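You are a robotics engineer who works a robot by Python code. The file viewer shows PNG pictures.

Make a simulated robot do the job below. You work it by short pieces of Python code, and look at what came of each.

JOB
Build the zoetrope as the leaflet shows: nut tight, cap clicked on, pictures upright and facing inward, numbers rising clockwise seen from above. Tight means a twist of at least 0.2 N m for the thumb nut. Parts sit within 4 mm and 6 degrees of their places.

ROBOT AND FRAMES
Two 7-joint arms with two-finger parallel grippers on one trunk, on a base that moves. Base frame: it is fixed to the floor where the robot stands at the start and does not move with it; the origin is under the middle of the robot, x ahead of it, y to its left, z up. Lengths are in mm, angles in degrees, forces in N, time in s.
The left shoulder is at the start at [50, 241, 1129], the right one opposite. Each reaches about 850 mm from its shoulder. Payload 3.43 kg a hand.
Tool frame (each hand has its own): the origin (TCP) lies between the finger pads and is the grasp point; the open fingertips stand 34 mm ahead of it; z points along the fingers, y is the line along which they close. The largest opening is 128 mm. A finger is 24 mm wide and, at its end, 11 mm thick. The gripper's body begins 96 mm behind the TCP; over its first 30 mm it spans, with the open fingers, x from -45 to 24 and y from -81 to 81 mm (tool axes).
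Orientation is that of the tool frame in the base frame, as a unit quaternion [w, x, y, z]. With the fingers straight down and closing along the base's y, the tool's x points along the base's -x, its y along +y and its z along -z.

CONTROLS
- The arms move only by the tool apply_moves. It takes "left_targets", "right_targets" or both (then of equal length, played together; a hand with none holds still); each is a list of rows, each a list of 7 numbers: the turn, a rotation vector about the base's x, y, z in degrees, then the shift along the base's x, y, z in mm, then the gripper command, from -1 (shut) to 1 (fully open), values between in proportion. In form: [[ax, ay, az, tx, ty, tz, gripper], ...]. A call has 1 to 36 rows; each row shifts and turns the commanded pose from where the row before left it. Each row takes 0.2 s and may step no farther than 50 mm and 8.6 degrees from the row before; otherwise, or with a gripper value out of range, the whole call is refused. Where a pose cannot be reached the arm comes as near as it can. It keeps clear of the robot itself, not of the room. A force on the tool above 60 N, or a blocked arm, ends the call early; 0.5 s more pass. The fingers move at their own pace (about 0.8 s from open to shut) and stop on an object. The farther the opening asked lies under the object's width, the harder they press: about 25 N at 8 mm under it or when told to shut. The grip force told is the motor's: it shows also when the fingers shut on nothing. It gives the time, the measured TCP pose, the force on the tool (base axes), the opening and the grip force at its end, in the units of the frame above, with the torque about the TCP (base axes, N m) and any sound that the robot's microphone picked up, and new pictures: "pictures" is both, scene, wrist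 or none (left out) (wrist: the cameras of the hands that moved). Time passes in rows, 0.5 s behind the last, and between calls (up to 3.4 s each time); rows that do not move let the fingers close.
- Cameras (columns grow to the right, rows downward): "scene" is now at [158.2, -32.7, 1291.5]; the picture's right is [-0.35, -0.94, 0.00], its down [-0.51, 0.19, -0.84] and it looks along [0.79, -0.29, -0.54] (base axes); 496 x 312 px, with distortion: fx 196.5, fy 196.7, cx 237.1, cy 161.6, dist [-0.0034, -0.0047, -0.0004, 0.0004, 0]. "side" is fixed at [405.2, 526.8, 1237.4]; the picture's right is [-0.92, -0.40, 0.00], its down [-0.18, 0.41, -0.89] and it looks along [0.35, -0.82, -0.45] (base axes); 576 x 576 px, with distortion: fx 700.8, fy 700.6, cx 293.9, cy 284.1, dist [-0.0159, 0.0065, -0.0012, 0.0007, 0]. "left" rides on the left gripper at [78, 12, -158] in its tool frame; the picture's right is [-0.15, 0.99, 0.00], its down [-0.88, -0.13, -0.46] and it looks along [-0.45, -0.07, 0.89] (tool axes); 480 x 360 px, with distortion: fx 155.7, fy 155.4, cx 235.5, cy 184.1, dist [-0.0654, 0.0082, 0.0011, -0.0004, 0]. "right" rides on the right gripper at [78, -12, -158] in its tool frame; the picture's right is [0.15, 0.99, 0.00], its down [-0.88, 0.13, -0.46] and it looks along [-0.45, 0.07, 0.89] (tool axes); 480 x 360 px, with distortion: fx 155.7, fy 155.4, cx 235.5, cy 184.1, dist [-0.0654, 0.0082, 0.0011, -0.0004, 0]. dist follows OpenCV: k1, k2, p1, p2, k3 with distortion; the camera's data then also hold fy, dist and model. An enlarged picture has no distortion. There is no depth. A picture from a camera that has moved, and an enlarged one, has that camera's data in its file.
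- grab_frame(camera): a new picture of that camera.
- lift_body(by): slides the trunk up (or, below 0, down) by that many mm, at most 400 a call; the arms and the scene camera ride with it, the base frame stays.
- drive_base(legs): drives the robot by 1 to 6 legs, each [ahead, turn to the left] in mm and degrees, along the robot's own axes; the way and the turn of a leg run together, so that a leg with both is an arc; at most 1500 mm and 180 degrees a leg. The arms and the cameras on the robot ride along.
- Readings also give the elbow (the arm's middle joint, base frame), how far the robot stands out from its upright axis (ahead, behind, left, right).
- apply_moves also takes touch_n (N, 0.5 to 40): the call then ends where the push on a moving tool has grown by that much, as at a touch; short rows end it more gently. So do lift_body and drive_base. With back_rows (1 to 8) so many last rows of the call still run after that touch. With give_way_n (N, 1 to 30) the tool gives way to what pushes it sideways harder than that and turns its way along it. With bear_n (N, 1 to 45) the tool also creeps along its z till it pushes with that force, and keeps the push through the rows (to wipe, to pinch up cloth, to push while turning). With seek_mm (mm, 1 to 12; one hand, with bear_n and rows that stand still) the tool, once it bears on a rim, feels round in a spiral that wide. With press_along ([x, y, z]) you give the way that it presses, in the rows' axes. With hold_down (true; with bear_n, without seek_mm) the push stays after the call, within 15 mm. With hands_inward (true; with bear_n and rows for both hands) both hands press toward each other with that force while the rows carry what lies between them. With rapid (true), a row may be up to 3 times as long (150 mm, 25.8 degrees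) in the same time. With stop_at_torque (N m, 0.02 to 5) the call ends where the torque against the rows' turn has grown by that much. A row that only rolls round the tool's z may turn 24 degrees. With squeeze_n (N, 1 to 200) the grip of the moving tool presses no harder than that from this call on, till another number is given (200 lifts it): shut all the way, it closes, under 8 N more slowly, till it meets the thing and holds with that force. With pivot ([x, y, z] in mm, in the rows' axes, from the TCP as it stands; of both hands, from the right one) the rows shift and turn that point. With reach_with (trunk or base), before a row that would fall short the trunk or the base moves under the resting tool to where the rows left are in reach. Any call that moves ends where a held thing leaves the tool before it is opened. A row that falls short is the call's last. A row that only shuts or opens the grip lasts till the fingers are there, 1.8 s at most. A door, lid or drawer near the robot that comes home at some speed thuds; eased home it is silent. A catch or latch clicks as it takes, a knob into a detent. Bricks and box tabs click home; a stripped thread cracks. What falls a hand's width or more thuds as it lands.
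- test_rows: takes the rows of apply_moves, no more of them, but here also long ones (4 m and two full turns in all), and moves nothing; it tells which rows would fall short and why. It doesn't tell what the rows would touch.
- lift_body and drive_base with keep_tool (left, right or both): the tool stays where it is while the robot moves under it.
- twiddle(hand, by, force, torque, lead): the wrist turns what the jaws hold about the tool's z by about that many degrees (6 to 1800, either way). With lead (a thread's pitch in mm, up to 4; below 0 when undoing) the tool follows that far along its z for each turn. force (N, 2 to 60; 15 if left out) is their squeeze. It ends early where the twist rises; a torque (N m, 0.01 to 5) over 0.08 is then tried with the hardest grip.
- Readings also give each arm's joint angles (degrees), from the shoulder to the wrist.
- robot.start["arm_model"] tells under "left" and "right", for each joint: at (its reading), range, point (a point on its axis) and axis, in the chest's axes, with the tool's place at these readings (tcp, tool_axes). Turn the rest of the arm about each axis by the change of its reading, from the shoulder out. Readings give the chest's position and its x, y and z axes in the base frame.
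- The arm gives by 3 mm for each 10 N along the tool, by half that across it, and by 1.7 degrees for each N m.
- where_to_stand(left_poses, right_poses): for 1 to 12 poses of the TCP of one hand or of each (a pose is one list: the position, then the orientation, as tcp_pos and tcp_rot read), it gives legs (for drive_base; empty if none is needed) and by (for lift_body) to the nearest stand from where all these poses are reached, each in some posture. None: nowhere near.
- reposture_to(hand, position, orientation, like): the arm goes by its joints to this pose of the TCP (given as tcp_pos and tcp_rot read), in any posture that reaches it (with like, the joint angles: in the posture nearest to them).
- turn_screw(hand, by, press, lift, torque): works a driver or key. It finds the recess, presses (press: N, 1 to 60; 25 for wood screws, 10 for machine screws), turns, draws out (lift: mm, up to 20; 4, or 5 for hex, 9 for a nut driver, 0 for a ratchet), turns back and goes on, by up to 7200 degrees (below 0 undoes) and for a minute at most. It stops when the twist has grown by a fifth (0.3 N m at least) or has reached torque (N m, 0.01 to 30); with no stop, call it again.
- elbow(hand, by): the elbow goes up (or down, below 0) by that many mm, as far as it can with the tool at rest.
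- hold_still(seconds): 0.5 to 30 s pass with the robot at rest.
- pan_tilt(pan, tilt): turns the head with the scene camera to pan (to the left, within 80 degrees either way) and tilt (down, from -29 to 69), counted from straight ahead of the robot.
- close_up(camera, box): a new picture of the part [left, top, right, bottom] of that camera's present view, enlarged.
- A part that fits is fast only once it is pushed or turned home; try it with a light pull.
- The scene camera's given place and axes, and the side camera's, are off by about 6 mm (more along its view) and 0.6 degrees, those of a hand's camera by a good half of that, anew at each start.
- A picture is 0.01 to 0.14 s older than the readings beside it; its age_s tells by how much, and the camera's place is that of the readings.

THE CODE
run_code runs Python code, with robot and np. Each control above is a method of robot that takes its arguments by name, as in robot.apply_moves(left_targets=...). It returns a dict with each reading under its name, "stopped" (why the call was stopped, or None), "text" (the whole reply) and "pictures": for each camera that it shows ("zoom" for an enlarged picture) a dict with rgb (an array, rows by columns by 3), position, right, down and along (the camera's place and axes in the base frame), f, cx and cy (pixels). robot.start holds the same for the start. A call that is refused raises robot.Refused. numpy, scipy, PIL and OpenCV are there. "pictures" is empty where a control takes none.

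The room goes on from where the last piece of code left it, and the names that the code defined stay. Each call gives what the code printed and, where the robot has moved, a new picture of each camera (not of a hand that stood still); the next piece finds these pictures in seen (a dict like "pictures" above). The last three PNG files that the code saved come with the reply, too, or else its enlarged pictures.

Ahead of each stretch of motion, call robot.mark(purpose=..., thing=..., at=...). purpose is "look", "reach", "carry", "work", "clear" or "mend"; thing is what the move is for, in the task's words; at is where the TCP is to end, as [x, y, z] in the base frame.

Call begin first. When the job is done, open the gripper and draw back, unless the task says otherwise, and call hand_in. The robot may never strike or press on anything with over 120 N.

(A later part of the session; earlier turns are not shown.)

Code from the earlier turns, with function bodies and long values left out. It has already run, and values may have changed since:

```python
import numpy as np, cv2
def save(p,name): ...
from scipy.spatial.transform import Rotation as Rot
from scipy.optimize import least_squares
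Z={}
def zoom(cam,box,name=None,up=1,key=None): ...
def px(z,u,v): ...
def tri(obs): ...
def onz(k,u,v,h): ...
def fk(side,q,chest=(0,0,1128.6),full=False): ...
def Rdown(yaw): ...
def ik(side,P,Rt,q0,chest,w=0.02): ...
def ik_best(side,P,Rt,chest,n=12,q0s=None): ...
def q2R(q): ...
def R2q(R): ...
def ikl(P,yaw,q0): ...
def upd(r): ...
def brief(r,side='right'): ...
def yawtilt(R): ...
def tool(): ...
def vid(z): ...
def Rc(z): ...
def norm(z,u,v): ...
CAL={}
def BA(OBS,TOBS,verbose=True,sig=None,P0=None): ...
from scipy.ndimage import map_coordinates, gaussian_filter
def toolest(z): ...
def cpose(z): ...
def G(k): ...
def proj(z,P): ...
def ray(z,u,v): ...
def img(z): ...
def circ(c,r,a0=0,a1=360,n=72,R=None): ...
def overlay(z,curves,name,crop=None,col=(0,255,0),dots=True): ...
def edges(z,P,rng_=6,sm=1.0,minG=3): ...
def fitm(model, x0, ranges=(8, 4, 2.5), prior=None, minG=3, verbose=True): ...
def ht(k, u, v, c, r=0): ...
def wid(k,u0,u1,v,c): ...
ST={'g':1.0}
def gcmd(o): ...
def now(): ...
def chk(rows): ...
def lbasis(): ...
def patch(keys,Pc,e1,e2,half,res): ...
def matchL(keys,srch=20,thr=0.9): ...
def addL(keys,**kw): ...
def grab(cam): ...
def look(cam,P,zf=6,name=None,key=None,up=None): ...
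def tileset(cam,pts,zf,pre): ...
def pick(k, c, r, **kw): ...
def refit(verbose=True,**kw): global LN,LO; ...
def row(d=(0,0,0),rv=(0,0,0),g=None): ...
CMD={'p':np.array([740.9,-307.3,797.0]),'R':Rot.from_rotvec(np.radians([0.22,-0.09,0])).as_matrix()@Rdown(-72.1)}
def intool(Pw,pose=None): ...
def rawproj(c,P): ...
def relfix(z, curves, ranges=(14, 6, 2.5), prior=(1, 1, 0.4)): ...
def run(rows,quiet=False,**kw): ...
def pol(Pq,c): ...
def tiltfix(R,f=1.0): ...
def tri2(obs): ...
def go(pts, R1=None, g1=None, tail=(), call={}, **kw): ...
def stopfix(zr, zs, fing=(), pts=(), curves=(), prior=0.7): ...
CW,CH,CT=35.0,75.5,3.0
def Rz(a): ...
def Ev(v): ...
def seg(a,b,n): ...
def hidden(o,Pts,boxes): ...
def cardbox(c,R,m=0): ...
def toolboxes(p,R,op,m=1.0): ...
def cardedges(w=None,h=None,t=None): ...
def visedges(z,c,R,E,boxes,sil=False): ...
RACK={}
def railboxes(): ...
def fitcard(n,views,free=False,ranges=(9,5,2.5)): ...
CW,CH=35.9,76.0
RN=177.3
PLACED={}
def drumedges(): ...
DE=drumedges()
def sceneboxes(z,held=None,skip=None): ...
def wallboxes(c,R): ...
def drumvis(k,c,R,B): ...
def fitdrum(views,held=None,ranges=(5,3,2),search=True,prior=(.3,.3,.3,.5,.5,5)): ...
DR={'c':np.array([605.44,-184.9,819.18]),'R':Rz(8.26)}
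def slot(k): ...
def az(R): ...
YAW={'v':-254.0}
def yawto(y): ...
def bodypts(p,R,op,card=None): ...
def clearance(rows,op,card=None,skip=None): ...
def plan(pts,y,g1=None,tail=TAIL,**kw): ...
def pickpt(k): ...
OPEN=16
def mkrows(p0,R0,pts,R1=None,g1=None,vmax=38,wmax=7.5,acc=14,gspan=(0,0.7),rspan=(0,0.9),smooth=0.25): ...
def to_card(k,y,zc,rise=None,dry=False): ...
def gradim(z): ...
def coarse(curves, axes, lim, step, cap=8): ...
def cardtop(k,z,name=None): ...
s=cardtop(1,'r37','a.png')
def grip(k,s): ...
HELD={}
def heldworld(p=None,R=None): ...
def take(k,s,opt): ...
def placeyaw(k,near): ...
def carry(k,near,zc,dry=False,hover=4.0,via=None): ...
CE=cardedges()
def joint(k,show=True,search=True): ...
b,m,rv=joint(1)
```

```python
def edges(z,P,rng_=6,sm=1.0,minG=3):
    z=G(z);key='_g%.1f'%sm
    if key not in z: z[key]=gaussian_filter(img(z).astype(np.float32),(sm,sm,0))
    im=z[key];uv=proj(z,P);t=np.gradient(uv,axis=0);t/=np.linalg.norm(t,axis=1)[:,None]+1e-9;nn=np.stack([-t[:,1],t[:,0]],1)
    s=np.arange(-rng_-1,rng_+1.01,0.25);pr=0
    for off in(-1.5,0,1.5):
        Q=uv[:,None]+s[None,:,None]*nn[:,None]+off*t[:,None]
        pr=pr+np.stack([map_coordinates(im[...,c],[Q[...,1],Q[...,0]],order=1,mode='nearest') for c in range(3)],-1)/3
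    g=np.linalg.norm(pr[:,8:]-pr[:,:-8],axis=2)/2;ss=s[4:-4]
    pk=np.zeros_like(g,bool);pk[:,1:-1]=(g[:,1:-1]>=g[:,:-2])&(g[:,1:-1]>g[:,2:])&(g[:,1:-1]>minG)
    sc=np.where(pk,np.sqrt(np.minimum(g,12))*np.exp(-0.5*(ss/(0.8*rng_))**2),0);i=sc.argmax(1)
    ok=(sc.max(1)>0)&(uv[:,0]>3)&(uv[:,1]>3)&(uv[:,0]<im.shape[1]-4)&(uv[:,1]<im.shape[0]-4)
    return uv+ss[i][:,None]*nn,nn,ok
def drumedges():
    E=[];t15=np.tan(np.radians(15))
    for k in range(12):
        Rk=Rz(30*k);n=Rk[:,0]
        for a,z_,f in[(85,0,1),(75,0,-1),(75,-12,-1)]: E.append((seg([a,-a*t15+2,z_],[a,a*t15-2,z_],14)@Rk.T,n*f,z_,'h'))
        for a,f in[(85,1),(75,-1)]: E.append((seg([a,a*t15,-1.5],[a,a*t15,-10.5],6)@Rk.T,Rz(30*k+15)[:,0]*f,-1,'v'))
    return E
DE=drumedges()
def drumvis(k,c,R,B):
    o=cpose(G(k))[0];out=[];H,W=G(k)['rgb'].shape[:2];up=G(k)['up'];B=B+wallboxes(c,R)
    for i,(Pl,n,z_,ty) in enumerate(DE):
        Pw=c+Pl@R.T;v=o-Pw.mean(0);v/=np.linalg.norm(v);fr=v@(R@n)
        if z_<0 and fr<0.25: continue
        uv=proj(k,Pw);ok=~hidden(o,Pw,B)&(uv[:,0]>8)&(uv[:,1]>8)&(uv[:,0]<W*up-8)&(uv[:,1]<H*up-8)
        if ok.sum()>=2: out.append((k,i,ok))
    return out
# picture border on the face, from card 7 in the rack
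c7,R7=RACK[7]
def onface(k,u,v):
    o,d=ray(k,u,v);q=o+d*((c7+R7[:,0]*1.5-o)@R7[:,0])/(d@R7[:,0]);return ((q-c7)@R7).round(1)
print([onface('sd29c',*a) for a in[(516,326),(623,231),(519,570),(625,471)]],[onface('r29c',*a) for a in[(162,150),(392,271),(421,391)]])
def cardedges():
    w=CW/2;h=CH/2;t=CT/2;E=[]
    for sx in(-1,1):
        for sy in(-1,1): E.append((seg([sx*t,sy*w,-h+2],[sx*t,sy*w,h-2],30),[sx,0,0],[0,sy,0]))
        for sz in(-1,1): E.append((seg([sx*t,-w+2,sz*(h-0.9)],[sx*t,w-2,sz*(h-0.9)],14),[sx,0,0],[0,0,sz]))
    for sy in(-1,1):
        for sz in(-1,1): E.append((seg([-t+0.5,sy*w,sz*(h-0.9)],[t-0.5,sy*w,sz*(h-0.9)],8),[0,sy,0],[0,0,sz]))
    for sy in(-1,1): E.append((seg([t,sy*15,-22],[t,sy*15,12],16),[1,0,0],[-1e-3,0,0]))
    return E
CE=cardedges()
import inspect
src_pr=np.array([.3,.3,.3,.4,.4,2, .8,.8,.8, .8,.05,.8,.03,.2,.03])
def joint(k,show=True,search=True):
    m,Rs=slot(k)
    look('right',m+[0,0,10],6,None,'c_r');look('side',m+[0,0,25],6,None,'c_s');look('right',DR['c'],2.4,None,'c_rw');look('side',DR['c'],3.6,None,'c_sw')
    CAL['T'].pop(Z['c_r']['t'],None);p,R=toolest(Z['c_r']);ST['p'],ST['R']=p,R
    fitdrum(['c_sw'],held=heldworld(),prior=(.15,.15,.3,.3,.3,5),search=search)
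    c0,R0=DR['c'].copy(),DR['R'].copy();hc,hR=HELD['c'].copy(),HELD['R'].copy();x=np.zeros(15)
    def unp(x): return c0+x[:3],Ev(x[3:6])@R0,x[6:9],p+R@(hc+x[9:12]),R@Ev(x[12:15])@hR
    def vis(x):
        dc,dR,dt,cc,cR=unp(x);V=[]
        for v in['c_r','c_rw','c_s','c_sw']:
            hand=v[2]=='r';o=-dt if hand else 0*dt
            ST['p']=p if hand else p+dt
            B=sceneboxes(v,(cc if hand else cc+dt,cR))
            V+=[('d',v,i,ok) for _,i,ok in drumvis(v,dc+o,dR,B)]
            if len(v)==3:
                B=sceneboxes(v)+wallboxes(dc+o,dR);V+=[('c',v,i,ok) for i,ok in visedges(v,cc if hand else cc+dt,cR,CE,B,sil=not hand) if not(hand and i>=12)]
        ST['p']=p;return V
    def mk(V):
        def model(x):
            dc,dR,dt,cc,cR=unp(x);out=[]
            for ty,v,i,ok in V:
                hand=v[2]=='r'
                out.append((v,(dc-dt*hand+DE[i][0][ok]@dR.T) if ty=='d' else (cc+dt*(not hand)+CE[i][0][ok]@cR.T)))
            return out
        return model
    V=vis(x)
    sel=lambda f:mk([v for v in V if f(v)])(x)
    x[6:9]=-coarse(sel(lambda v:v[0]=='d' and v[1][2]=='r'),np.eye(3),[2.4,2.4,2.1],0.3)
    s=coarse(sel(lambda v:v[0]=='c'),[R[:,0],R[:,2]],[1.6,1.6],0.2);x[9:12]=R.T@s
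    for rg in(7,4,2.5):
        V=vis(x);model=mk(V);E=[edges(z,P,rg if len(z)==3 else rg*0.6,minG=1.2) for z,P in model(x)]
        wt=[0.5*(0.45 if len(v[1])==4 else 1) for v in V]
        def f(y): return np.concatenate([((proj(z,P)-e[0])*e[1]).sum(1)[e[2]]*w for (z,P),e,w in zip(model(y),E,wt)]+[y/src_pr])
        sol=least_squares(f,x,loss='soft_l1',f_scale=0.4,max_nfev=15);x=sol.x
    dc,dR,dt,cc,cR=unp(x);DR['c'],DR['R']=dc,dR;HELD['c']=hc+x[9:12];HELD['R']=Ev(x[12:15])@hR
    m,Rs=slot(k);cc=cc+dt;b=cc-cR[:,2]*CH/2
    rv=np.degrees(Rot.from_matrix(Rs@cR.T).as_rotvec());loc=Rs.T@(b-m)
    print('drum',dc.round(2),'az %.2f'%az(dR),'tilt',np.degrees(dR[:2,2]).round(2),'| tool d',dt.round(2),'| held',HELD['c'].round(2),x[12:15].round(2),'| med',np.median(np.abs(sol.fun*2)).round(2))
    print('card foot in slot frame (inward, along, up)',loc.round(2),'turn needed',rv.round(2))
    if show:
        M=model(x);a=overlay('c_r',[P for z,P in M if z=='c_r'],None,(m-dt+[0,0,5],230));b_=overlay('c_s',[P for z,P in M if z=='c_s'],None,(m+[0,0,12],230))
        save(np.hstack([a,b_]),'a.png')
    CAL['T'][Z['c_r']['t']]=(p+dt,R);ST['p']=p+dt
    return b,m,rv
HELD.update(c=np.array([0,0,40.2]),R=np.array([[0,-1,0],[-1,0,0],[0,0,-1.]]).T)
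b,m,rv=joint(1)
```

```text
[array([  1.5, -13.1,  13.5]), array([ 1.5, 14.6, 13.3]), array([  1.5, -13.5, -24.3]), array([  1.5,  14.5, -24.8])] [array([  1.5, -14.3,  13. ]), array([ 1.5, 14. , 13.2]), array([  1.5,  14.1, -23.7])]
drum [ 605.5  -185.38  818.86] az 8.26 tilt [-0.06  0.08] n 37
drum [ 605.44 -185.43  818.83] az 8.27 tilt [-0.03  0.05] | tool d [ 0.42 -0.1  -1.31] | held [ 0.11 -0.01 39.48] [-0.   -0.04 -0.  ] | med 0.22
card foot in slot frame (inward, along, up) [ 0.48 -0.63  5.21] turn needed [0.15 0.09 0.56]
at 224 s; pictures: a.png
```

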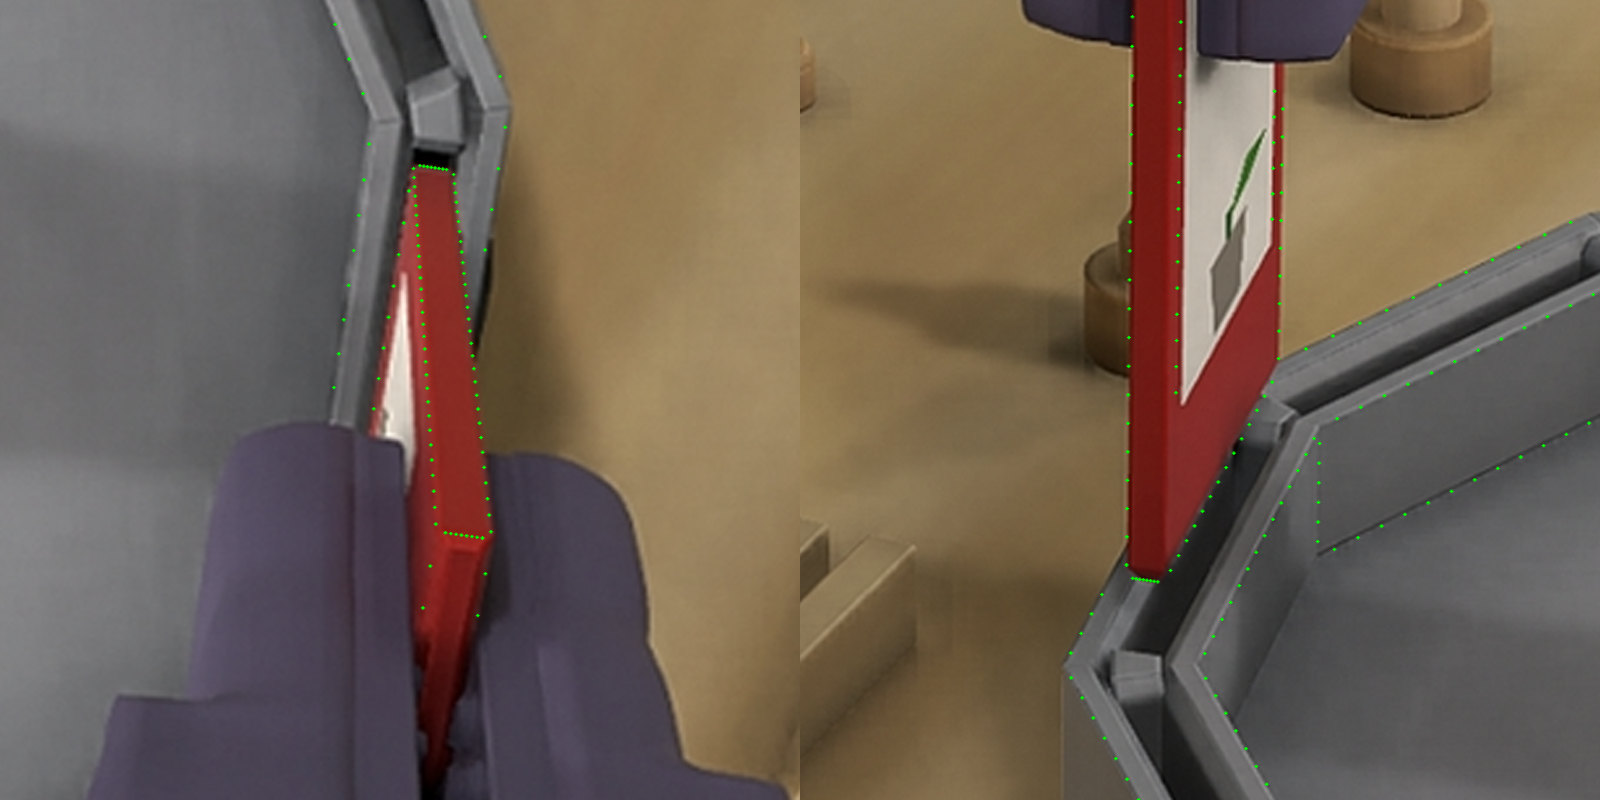

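```python
for i in(12,13): s_=np.sign(CE[i][0][0,1]);CE[i]=(seg([1.5,s_*14,-22],[1.5,s_*14,11],16),[1,0,0],[-1e-3,0,0])
def insert(b,m,rv,touch=5,extra=1.8):
    rv=np.array(rv)*[0.6,0.6,0.8];lever=np.cross(np.radians(rv),b-ST['p']);d=m-b-lever;dep=b[2]-m[2]
    steps=[1.2,1.6]+[(dep+12+extra-2.8-4.2)/5]*5+[1.8,1.3,1.1]
    rows=[row([d[0],d[1],-steps[0]],rv)]+[row([0,0,-s]) for s in steps[1:]]
    z0=ST['p'][2];r=run(rows,touch_n=touch)
    zz=(ST['p'][2]*2+r['right_tcp_pos'][2])/3
    print('went down %.1f of %.1f'%(z0-ST['p'][2],dep+12));return r
r=insert(b,m,rv)
look('right',m+[0,0,10],6,'b.png');look('side',m+[0,0,25],6,'c.png');
```

```text
t 226.8 stop None pos [685.4, -173.1, 885.4] yaw/tilt (-81.81, [-0.25, 0.06]) F [0.5, 0.3, 0.1] T [0.01, 0.0, 0.01] open 2.1 grip 25.2 q [79.7, 42.6, -78.9, 109.8, -95.6, 96.4, -32.3]
   > right joints allow a turn about the tool's z of: [210.0, -140.0]
   est [ 684.64 -173.59  884.25] (-81.82, [-0.22, 0.1]) minus cmd [-0.61  0.49  1.88] [ 0.01  0.17 -0.52]
went down 17.3 of 17.2
at 227 s; pictures: scene, right, side, b.png, c.png
```

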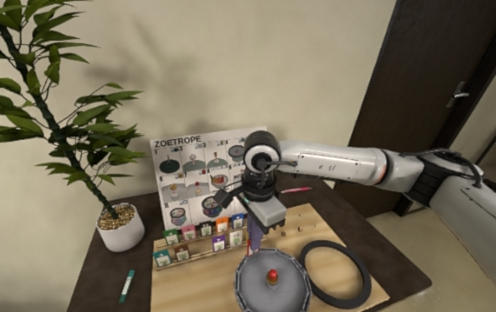

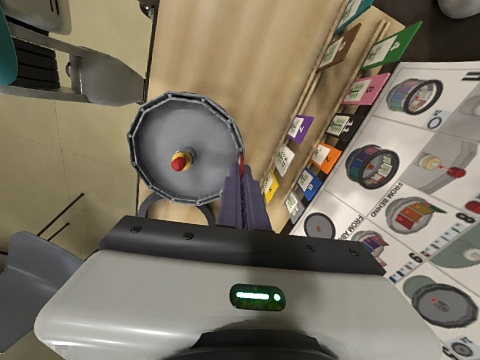

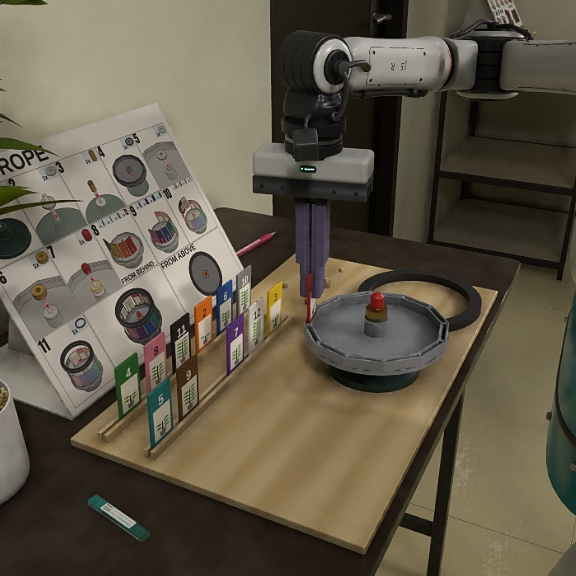

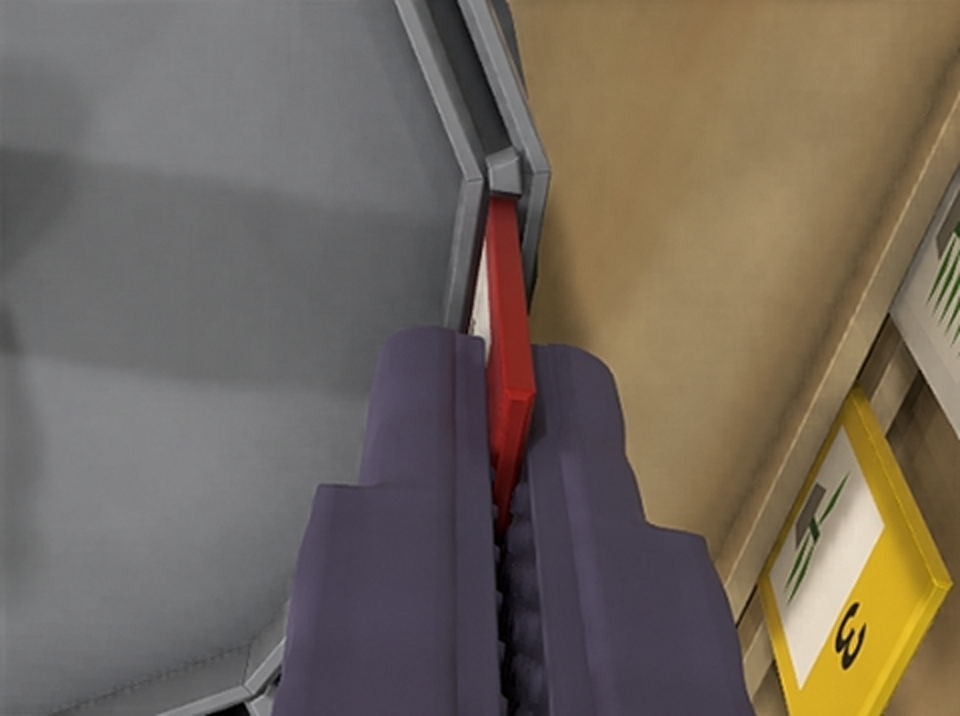

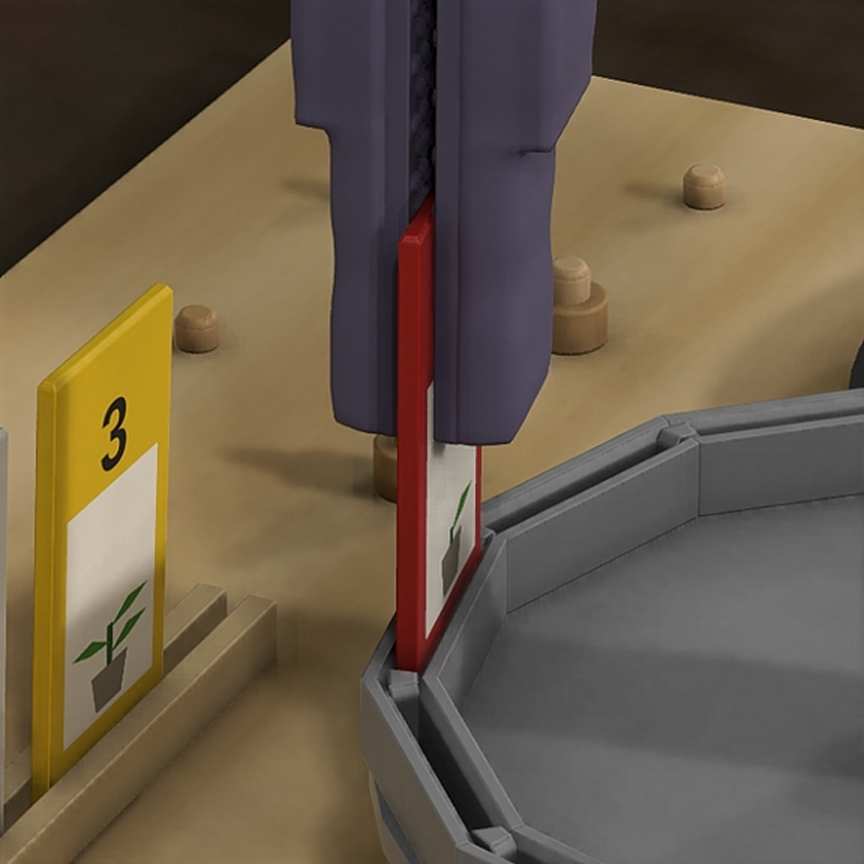

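```python
def setplaced():
    for k in PLACED:
        m,Rs=slot(k);PLACED[k]=(m+Rs[:,2]*(CH/2-12),Rs)
def release(k):
    robot.mark(purpose='clear',thing='card %d'%k,at=[float(CMD['p'][0]),float(CMD['p'][1]),930.0])
    r=run([row(g=gcmd(OPEN))],quiet=True);PLACED[k]=None;setplaced();return r
def status(k,name='b.png'):
    look('right',RACK[k][0]+[0,0,20],6,None,'p_r');s=cardtop(k,'p_r');print('card',k,'offset',s.round(2))
    c,R=RACK[k];a=overlay('p_r',[c+s+e[0]@R.T for e in CE if e[2][2]==1],None,(c+R[:,2]*38,260))
    look('side',DR['c']+[0,0,25],3.6,None,'c_sw');M=fitdrum(['c_sw'],prior=(.15,.15,.3,.5,.5,5));setplaced()
    b=cv2.resize(overlay('c_sw',[],None),(800,800),interpolation=cv2.INTER_AREA);save(np.hstack([a,b]),name);return s
CMD['p']=CMD['p']+[0,0,0.8]
release(1);r=to_card(2,RN-270,935,rise=42);s=status(2)
```

```text
clear [6, 6, 5, 9, 22, 53, 49, 27, 14, 9, 8, 7]
t 230.2 stop None pos [811.4, -124.7, 873.3] yaw/tilt (-92.59, [-0.17, -0.16]) F [0.2, 0.3, 0.7] T [0.03, -0.02, -0.01] open 16.2 grip 0.1 q [82.3, 21.5, -80.5, 71.8, -98.8, 94.3, -38.1]
   > right joints allow a turn about the tool's z of: [210.0, -130.0]
   est [ 811.08 -125.55  873.55] (-92.68, [-0.15, -0.14]) minus cmd [-1.13  0.44 -1.45] [-0.14  0.15  0.02]
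card 2 offset [-0.19 -0.74 -0.  ]
drum [ 605.29 -185.49  818.76] az 8.55 tilt [-0.06  0.08] n 37
at 230 s; pictures: scene, right, side, b.png
```

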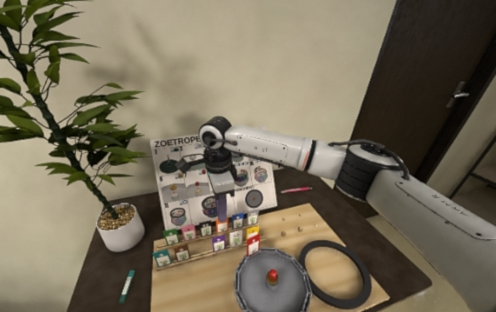

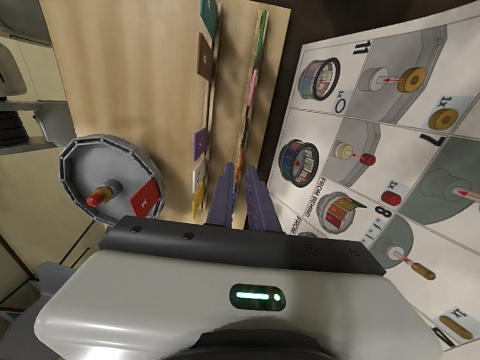

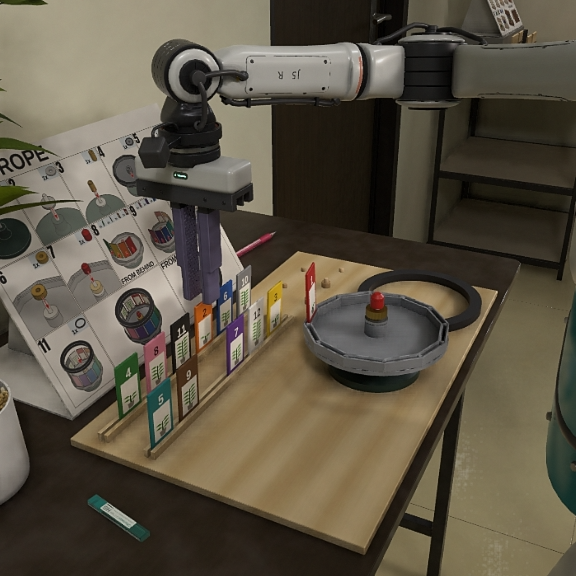

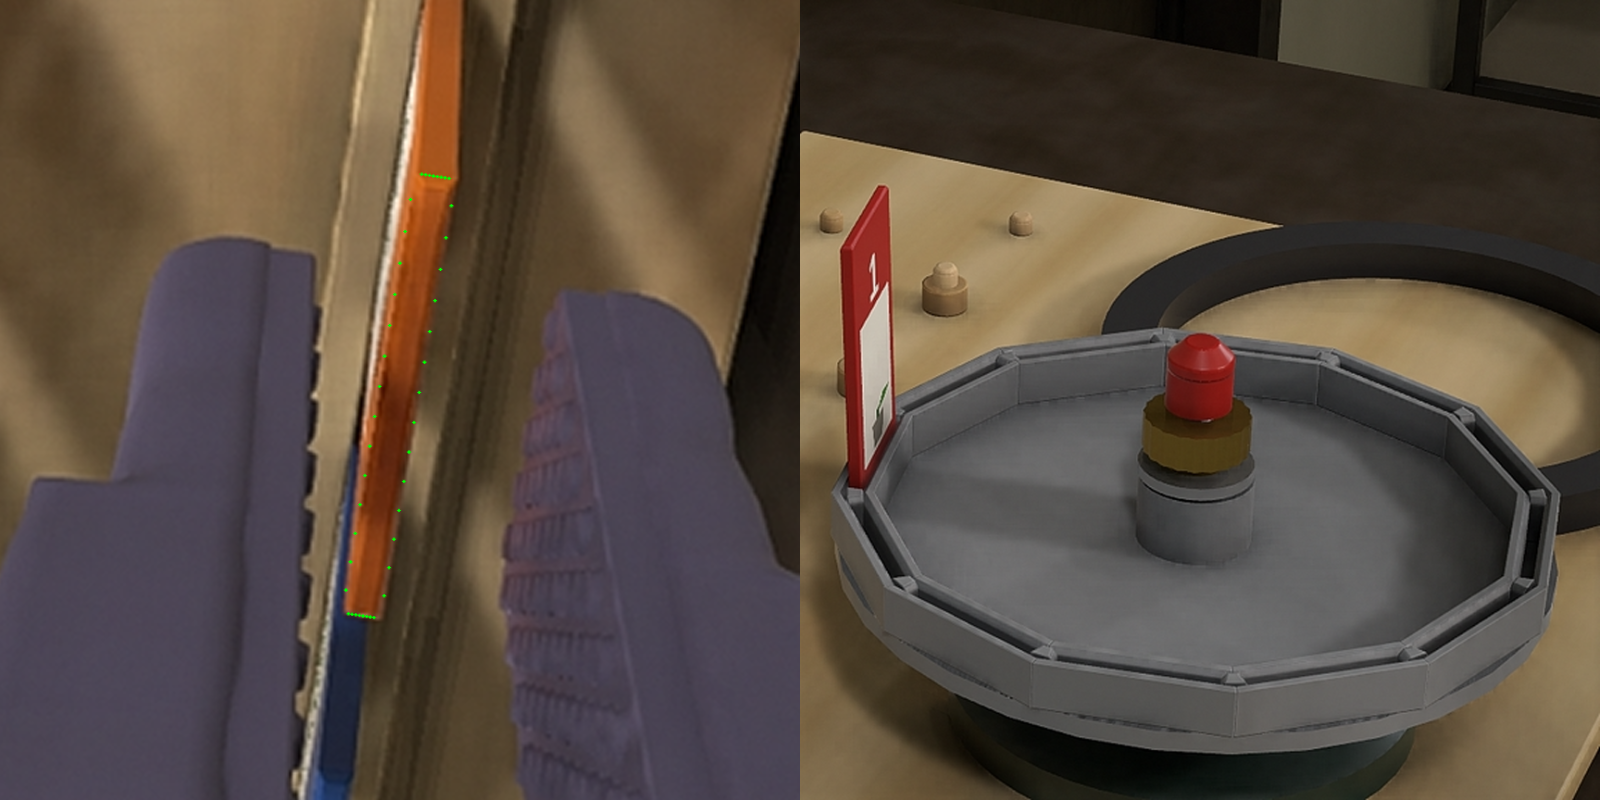

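```python
def carryrows(k,near,zc,hover=4.0,via=None):
    y=placeyaw(k,near);m,Rs=slot(k);tgt=m+[0,0,hover+CH/2]-Rdown(y)@HELD['c'];p=CMD['p']
    pts=[[p[0],p[1],max(zc-15,940)]]+[[v[0],v[1],zc] for v in(via or [])]+[[tgt[0],tgt[1],zc],tgt]
    L=[np.linalg.norm(np.subtract(a,b)) for a,b in zip([p]+pts[:-1],pts)]
    return plan(pts,y,rspan=((L[0]-22)/sum(L),(sum(L[:-1])-2)/sum(L)),tail=(2.5,1.2,0.4)),y,tgt
def okrows(rows,cl,need=12):
    return all(c>=need or np.hypot(w[3],w[4])+abs(w[2])*0.3<0.8 for w,c in zip(rows,cl))
def carry(k,near,dry=False,via=None):
    for zc in range(935,1000,5):
        rows,y,tgt=carryrows(k,near,zc,via=via);cl=clearance(rows,3,(HELD['c'],HELD['R']))
        if okrows(rows,cl): break
    print('yaw',round(y,1),'zc',zc,'clear',cl)
    if not chk(rows) or dry: print('NOT RUN');return None
    robot.mark(purpose='carry',thing='card %d, into its slot in the drum'%k,at=[float(tgt[0]),float(tgt[1]),float(tgt[2]-16)])
    r=run(rows);YAW['v']=y;return r
def to_card(k,y,dry=False):
    P=pickpt(k);p=CMD['p']
    for zc in range(935,1000,5):
        pts=[[p[0],p[1],zc],[P[0],P[1],max(zc-25,905)],[P[0],P[1],875]]
        L=[np.linalg.norm(np.subtract(a,b)) for a,b in zip([p]+pts[:-1],pts)];f0=(L[0]-5)/sum(L)
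        rows=plan(pts,y,gcmd(OPEN),rspan=(f0,0.95),gspan=(f0,min(1,f0+0.3)),tail=(2,0.6));cl=clearance(rows,OPEN)
        if okrows(rows[:-5],cl[:-5],9): break
    print('zc',zc,'clear',cl)
    if not chk(rows) or dry: print('NOT RUN');return None
    robot.mark(purpose='reach',thing='card %d'%k,at=[float(P[0]),float(P[1]),837.5])
    r=run(rows);YAW['v']=y;return r
def take(k,s,opt):
    r=grip(k,s)
    sg=-1 if opt=='A' else 1
    HELD.update(k=k,c=np.array([0,0,39.8]),R=np.array([[0,sg,0],[sg,0,0],[0,0,-1.]]).T,opt=opt)
    HELD['src']=RACK.pop(k);assert 1<r['right_opening']<4,'no card'
    CMD['p']=CMD['p']+0.5*(ST['p']-CMD['p']);return r
def anchor():
    a=az(DR['R']);DR['c']=np.array([605.4,-185.1,818.95]);DR['R']=Rz(a)
anchor();r=take(2,s,'A');r=carry(2,-110)
if r: b,m,rv=joint(2)
```

```text
pick shift [  0.94  -1.18 -36.05]
t 232.1 stop None pos [814.2, -127.4, 838.3] yaw/tilt (-92.75, [-0.25, -0.24]) F [-0.3, 0.6, 1.1] T [-0.02, 0.0, -0.05] open 1.9 grip 24.8 q [79.3, 21.3, -81.9, 70.3, -100.7, 90.8, -39.1]
   > right joints allow a turn about the tool's z of: [210.0, -130.0]
   est [ 813.12 -127.34  838.61] (-92.79, [-0.22, -0.15]) minus cmd [-0.03 -0.18 -0.34] [-0.15  0.22 -0.08]
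yaw -111.4 zc 995 clear [13, 13, 13, 13, 16, 47, 71, 52, 36, 20, 6, 6, 6, 6, 6, 5, 4]
test 17 every row is in reach
t 235.7 stop None pos [680.6, -212.2, 900.7] yaw/tilt (-111.76, [-0.13, -0.22]) F [-0.7, -0.5, 0.0] T [0.0, -0.03, 0.0] open 2.1 grip 24.6 q [88.2, 50.0, -85.7, 112.3, -90.0, 93.4, -6.3]
   > right joints allow a turn about the tool's z of: [170.0, -160.0]
   est [ 680.42 -212.55  900.96] (-111.63, [-0.02, -0.15]) minus cmd [0.56 1.8  0.21] [-0.15  0.02 -0.18]
drum [ 605.27 -185.33  818.87] az 8.56 tilt [-0.07  0.07] n 36
drum [ 605.23 -185.31  818.85] az 8.54 tilt [-0.04  0.02] | tool d [-0.36 -1.32 -0.83] | held [ 0.76 -0.   40.53] [-0.   -0.05 -0.  ] | med 0.22
card foot in slot frame (inward, along, up) [-0.13 -1.32  2.68] turn needed [ 0.18 -0.09  0.17]
at 236 s; pictures: scene, right, side, a.png
```

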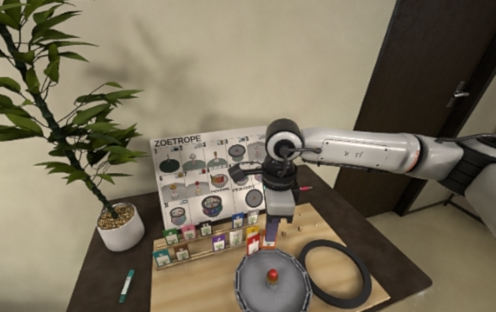

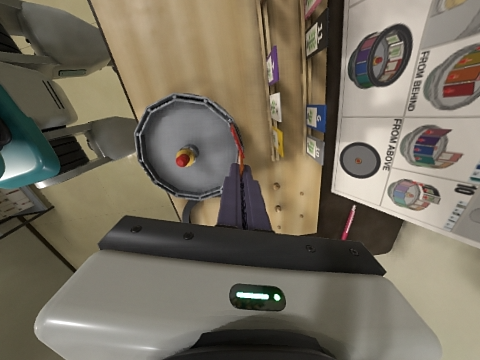

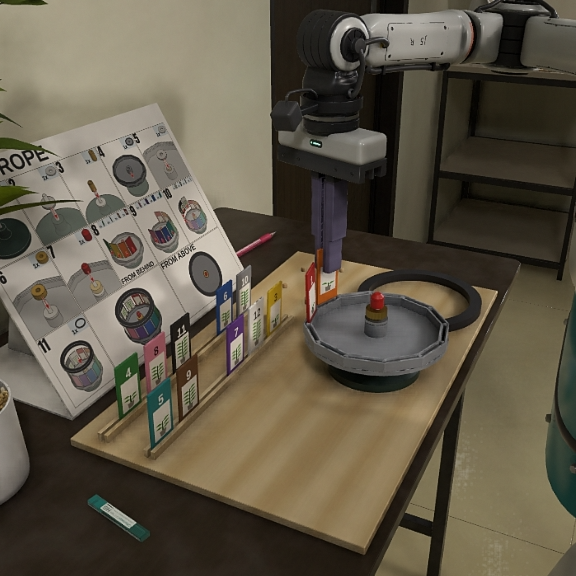

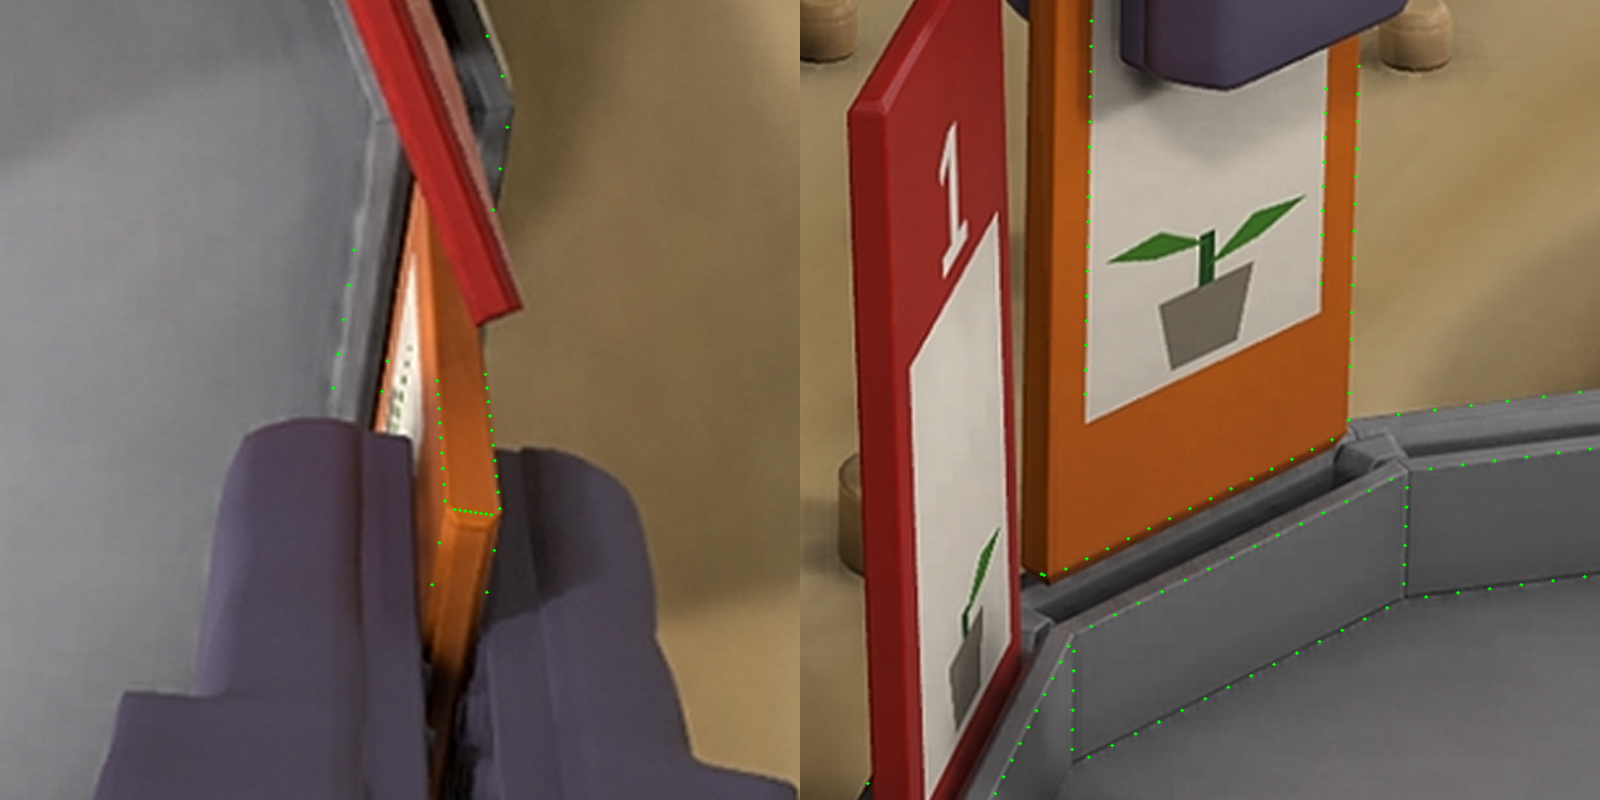

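```python
def clearance(rows,op,card=None,skip=None):
    B=[cardbox(*v) for D in(PLACED,RACK) for k,v in D.items() if not(D is RACK and k==skip)]+[(DR['c']+[0,0,15],np.eye(3),np.array([13,13,26.]))]+wallboxes(DR['c'],DR['R'])
    p=CMD['p'].copy();R=CMD['R'].copy();out=[];p0=p.copy();p1=p+np.sum([w[3:6] for w in rows],0);ST['lat']=1e9
    for w in rows:
        m=1e9
        for t in range(4):
            p=p+np.array(w[3:6])/4;R=Ev(np.array(w[:3])/4)@R;Pw=bodypts(p,R,op,card)
            d=min(np.linalg.norm(np.maximum(np.abs((Pw-c)@Rb)-hs,0),axis=1).min() for c,Rb,hs in B);m=min(m,d)
            off=min(np.linalg.norm((p-p0)[:2]),np.linalg.norm((p-p1)[:2]))
            if off>1: ST['lat']=min(ST['lat'],d-min(off,6))
        out.append(round(float(m)))
    return out
def okrows(rows,cl,need=12): return ST['lat']>=need-6
r=insert(b,m,rv)
look('side',m+[0,0,25],6,'c.png')
print(r['right_wrist_force'])
```

```text
t 238.2 stop None pos [679.0, -215.8, 884.6] yaw/tilt (-111.6, [0.22, 0.29]) F [0.5, 0.3, 0.2] T [-0.02, -0.04, 0.0] open 2.1 grip 24.6 q [86.7, 50.9, -87.5, 112.8, -92.0, 90.5, -6.7]
   > right joints allow a turn about the tool's z of: [180.0, -160.0]
   est [ 678.33 -216.15  883.93] (-111.67, [0.23, 0.25]) minus cmd [-0.85 -0.47 -0.34] [ 0.14 -0.18 -0.36]
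went down 16.2 of 14.7
[0.5, 0.3, 0.2]
at 238 s; pictures: scene, right, side, c.png
```

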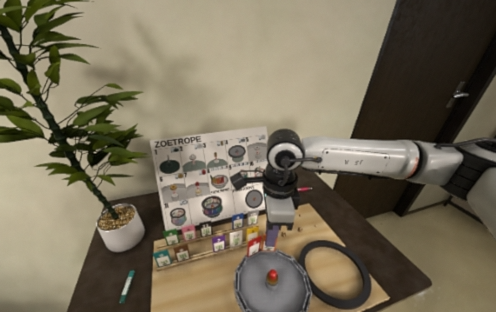

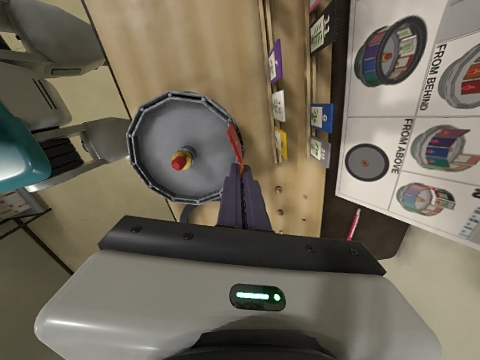

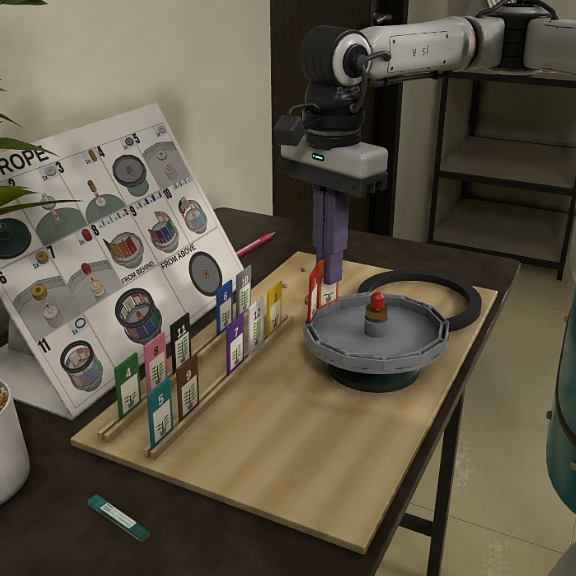

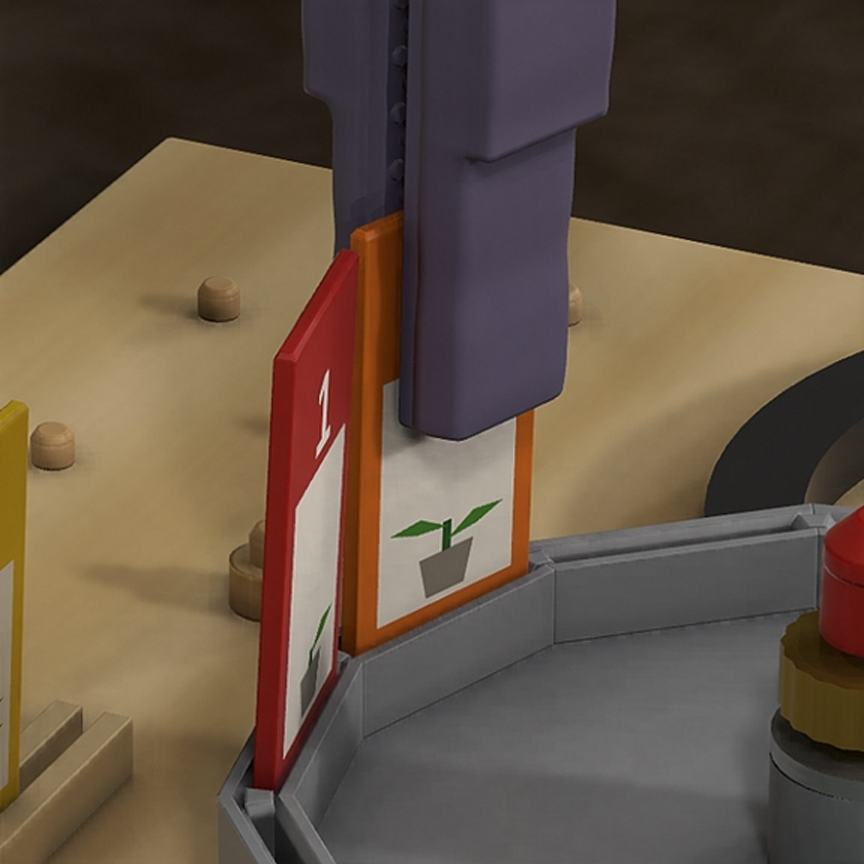

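```python
release(2);r=to_card(3,RN-270);anchor();s=status(3)
```

```text
zc 940 clear [6, 6, 6, 11, 14, 29, 14, 9, 8, 7]
test 10 every row is in reach
t 241.4 stop None pos [749.1, -197.4, 874.8] yaw/tilt (-92.92, [-0.32, 0.01]) F [0.3, 1.0, 0.2] T [0.01, 0.01, 0.02] open 16.1 grip 0.1 q [85.5, 40.5, -87.0, 94.6, -93.2, 90.5, -33.3]
   > right joints allow a turn about the tool's z of: [200.0, -130.0]
   est [ 748.7  -197.64  875.02] (-92.81, [-0.27, 0.02]) minus cmd [-0.2   1.44  0.02] [ 0.02  0.27 -0.11]
card 3 offset [0.47 0.43 0.01]
drum [ 605.11 -185.18  818.73] az 8.56 tilt [-0.04  0.08] n 36
at 241 s; pictures: scene, right, side, b.png
```

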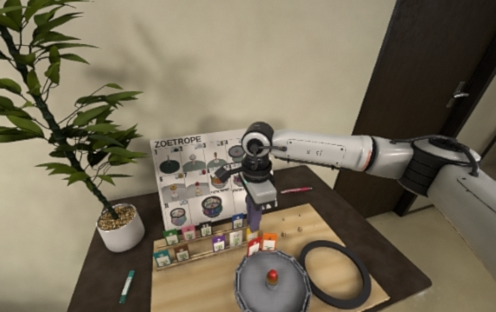

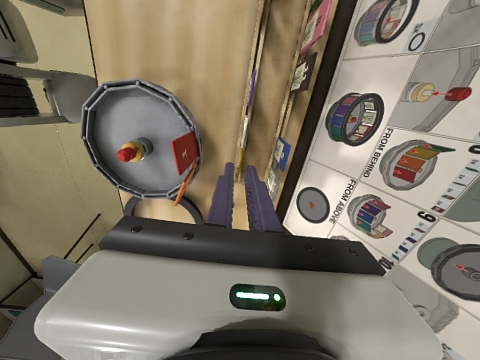

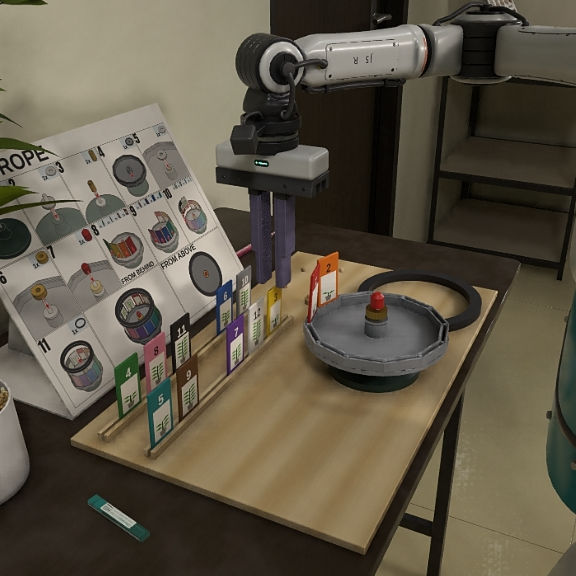

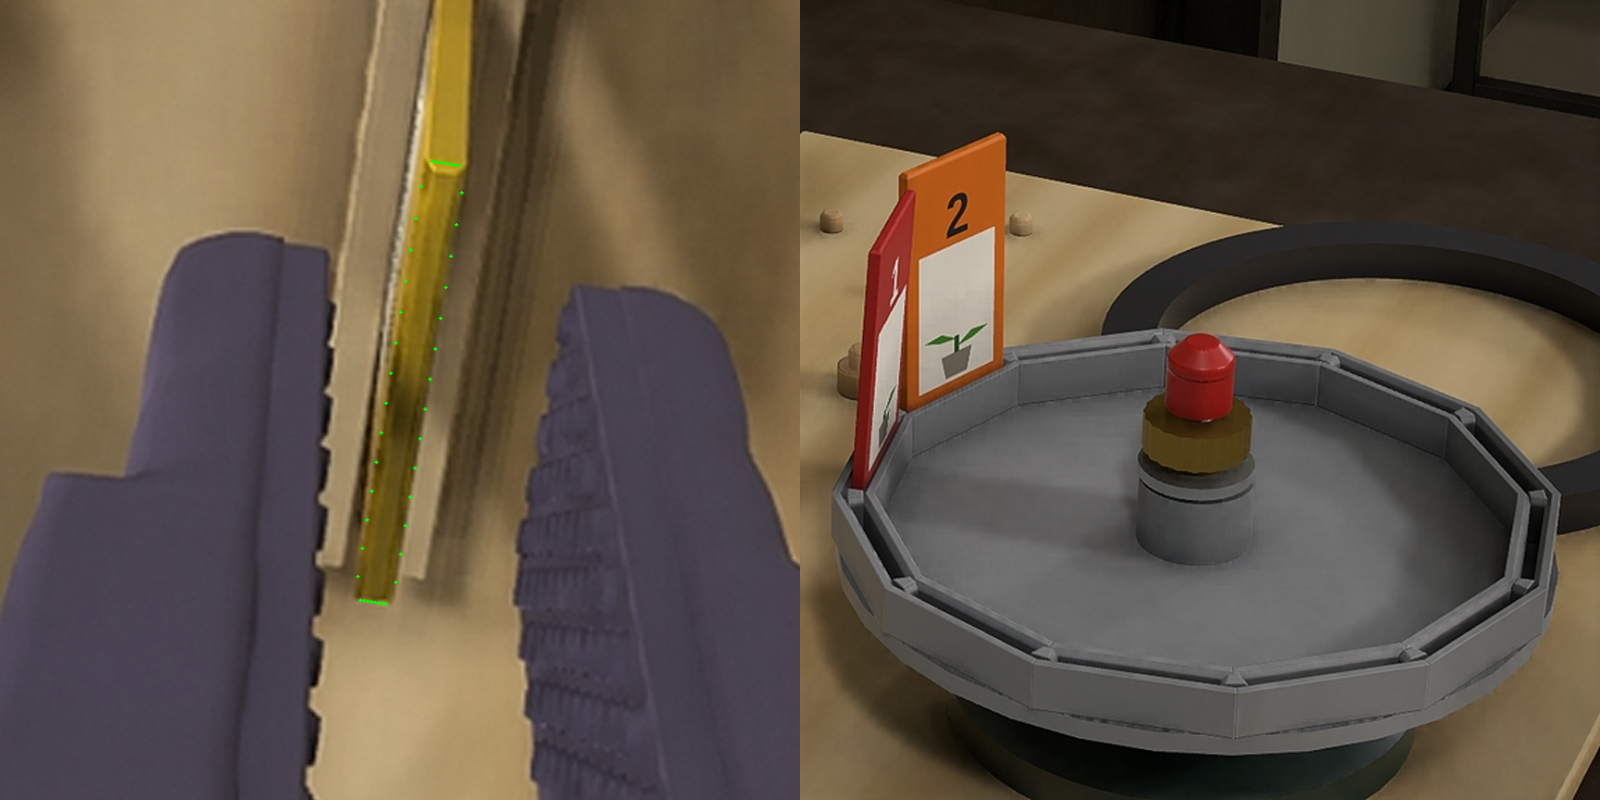

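```python
LEAN={}
def leanpose(k,a,dz=0,dr=0,dt=0):
    m,Rs=slot(k);R=Rs@Ev([0,a,0]);piv=m+Rs@[dr,dt,-6.2+dz];return piv+R[:,2]*(CH/2-5.8),R
def fitlean(k,views,verbose=True):
    B=lambda v:sceneboxes(v,skip=k)+wallboxes(DR['c'],DR['R'])
    best=[]
    for a in np.arange(-7,7.01,0.25):
        c,R=leanpose(k,a);sc=[]
        for v in views:
            gx,gy=gradim(v)
            for i,ok in visedges(v,c,R,CE,B(v),sil=True):
                uv=proj(v,c+CE[i][0][ok]@R.T);t=uv[-1]-uv[0];t/=np.linalg.norm(t);iu,iv=np.round(uv).astype(int).T
                sc+=list(np.sqrt(np.minimum(np.linalg.norm(gx[iv,iu]*-t[1]+gy[iv,iu]*t[0],axis=-1),8)))
        best.append((np.mean(sc) if len(sc)>8 else 0,a))
    x=np.array([max(best)[1],0,0,0.])
    for rg in(4,2.5):
        c,R=leanpose(k,*x);V=[(v,i,ok) for v in views for i,ok in visedges(v,c,R,CE,B(v),sil=True)]
        def model(y):
            c,R=leanpose(k,*y);return [(v,c+CE[i][0][ok]@R.T) for v,i,ok in V]
        x=fitm(model,x,ranges=(rg,),prior=[3,.5,.15,.15],minG=1.2,verbose=False)
    LEAN[k]=x;c,R=leanpose(k,*x);top=c+R[:,2]*CH/2-DR['c']
    if verbose: print('card',k,'lean in %.1f'%x[0],'dz %.1f'%x[1],'top r %.1f'%np.hypot(*top[:2]),'score %.2f'%max(best)[0])
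    return model(x)
look('right',DR['c']+[60,0,30],3,None,'l_r')
M=[q for k in(1,2) for q in fitlean(k,['c_sw','l_r'])]
save(np.hstack([overlay(v,[P for z,P in M if z==v],None,(slot(1)[0]+[0,-20,30],260)) for v in['c_sw','l_r']]),'a.png')
```

```text
card 1 lean in 2.9 dz -0.5 top r 76.4 score 2.66
card 2 lean in -1.4 dz -0.5 top r 81.5 score 2.79
at 241 s; pictures: a.png
```

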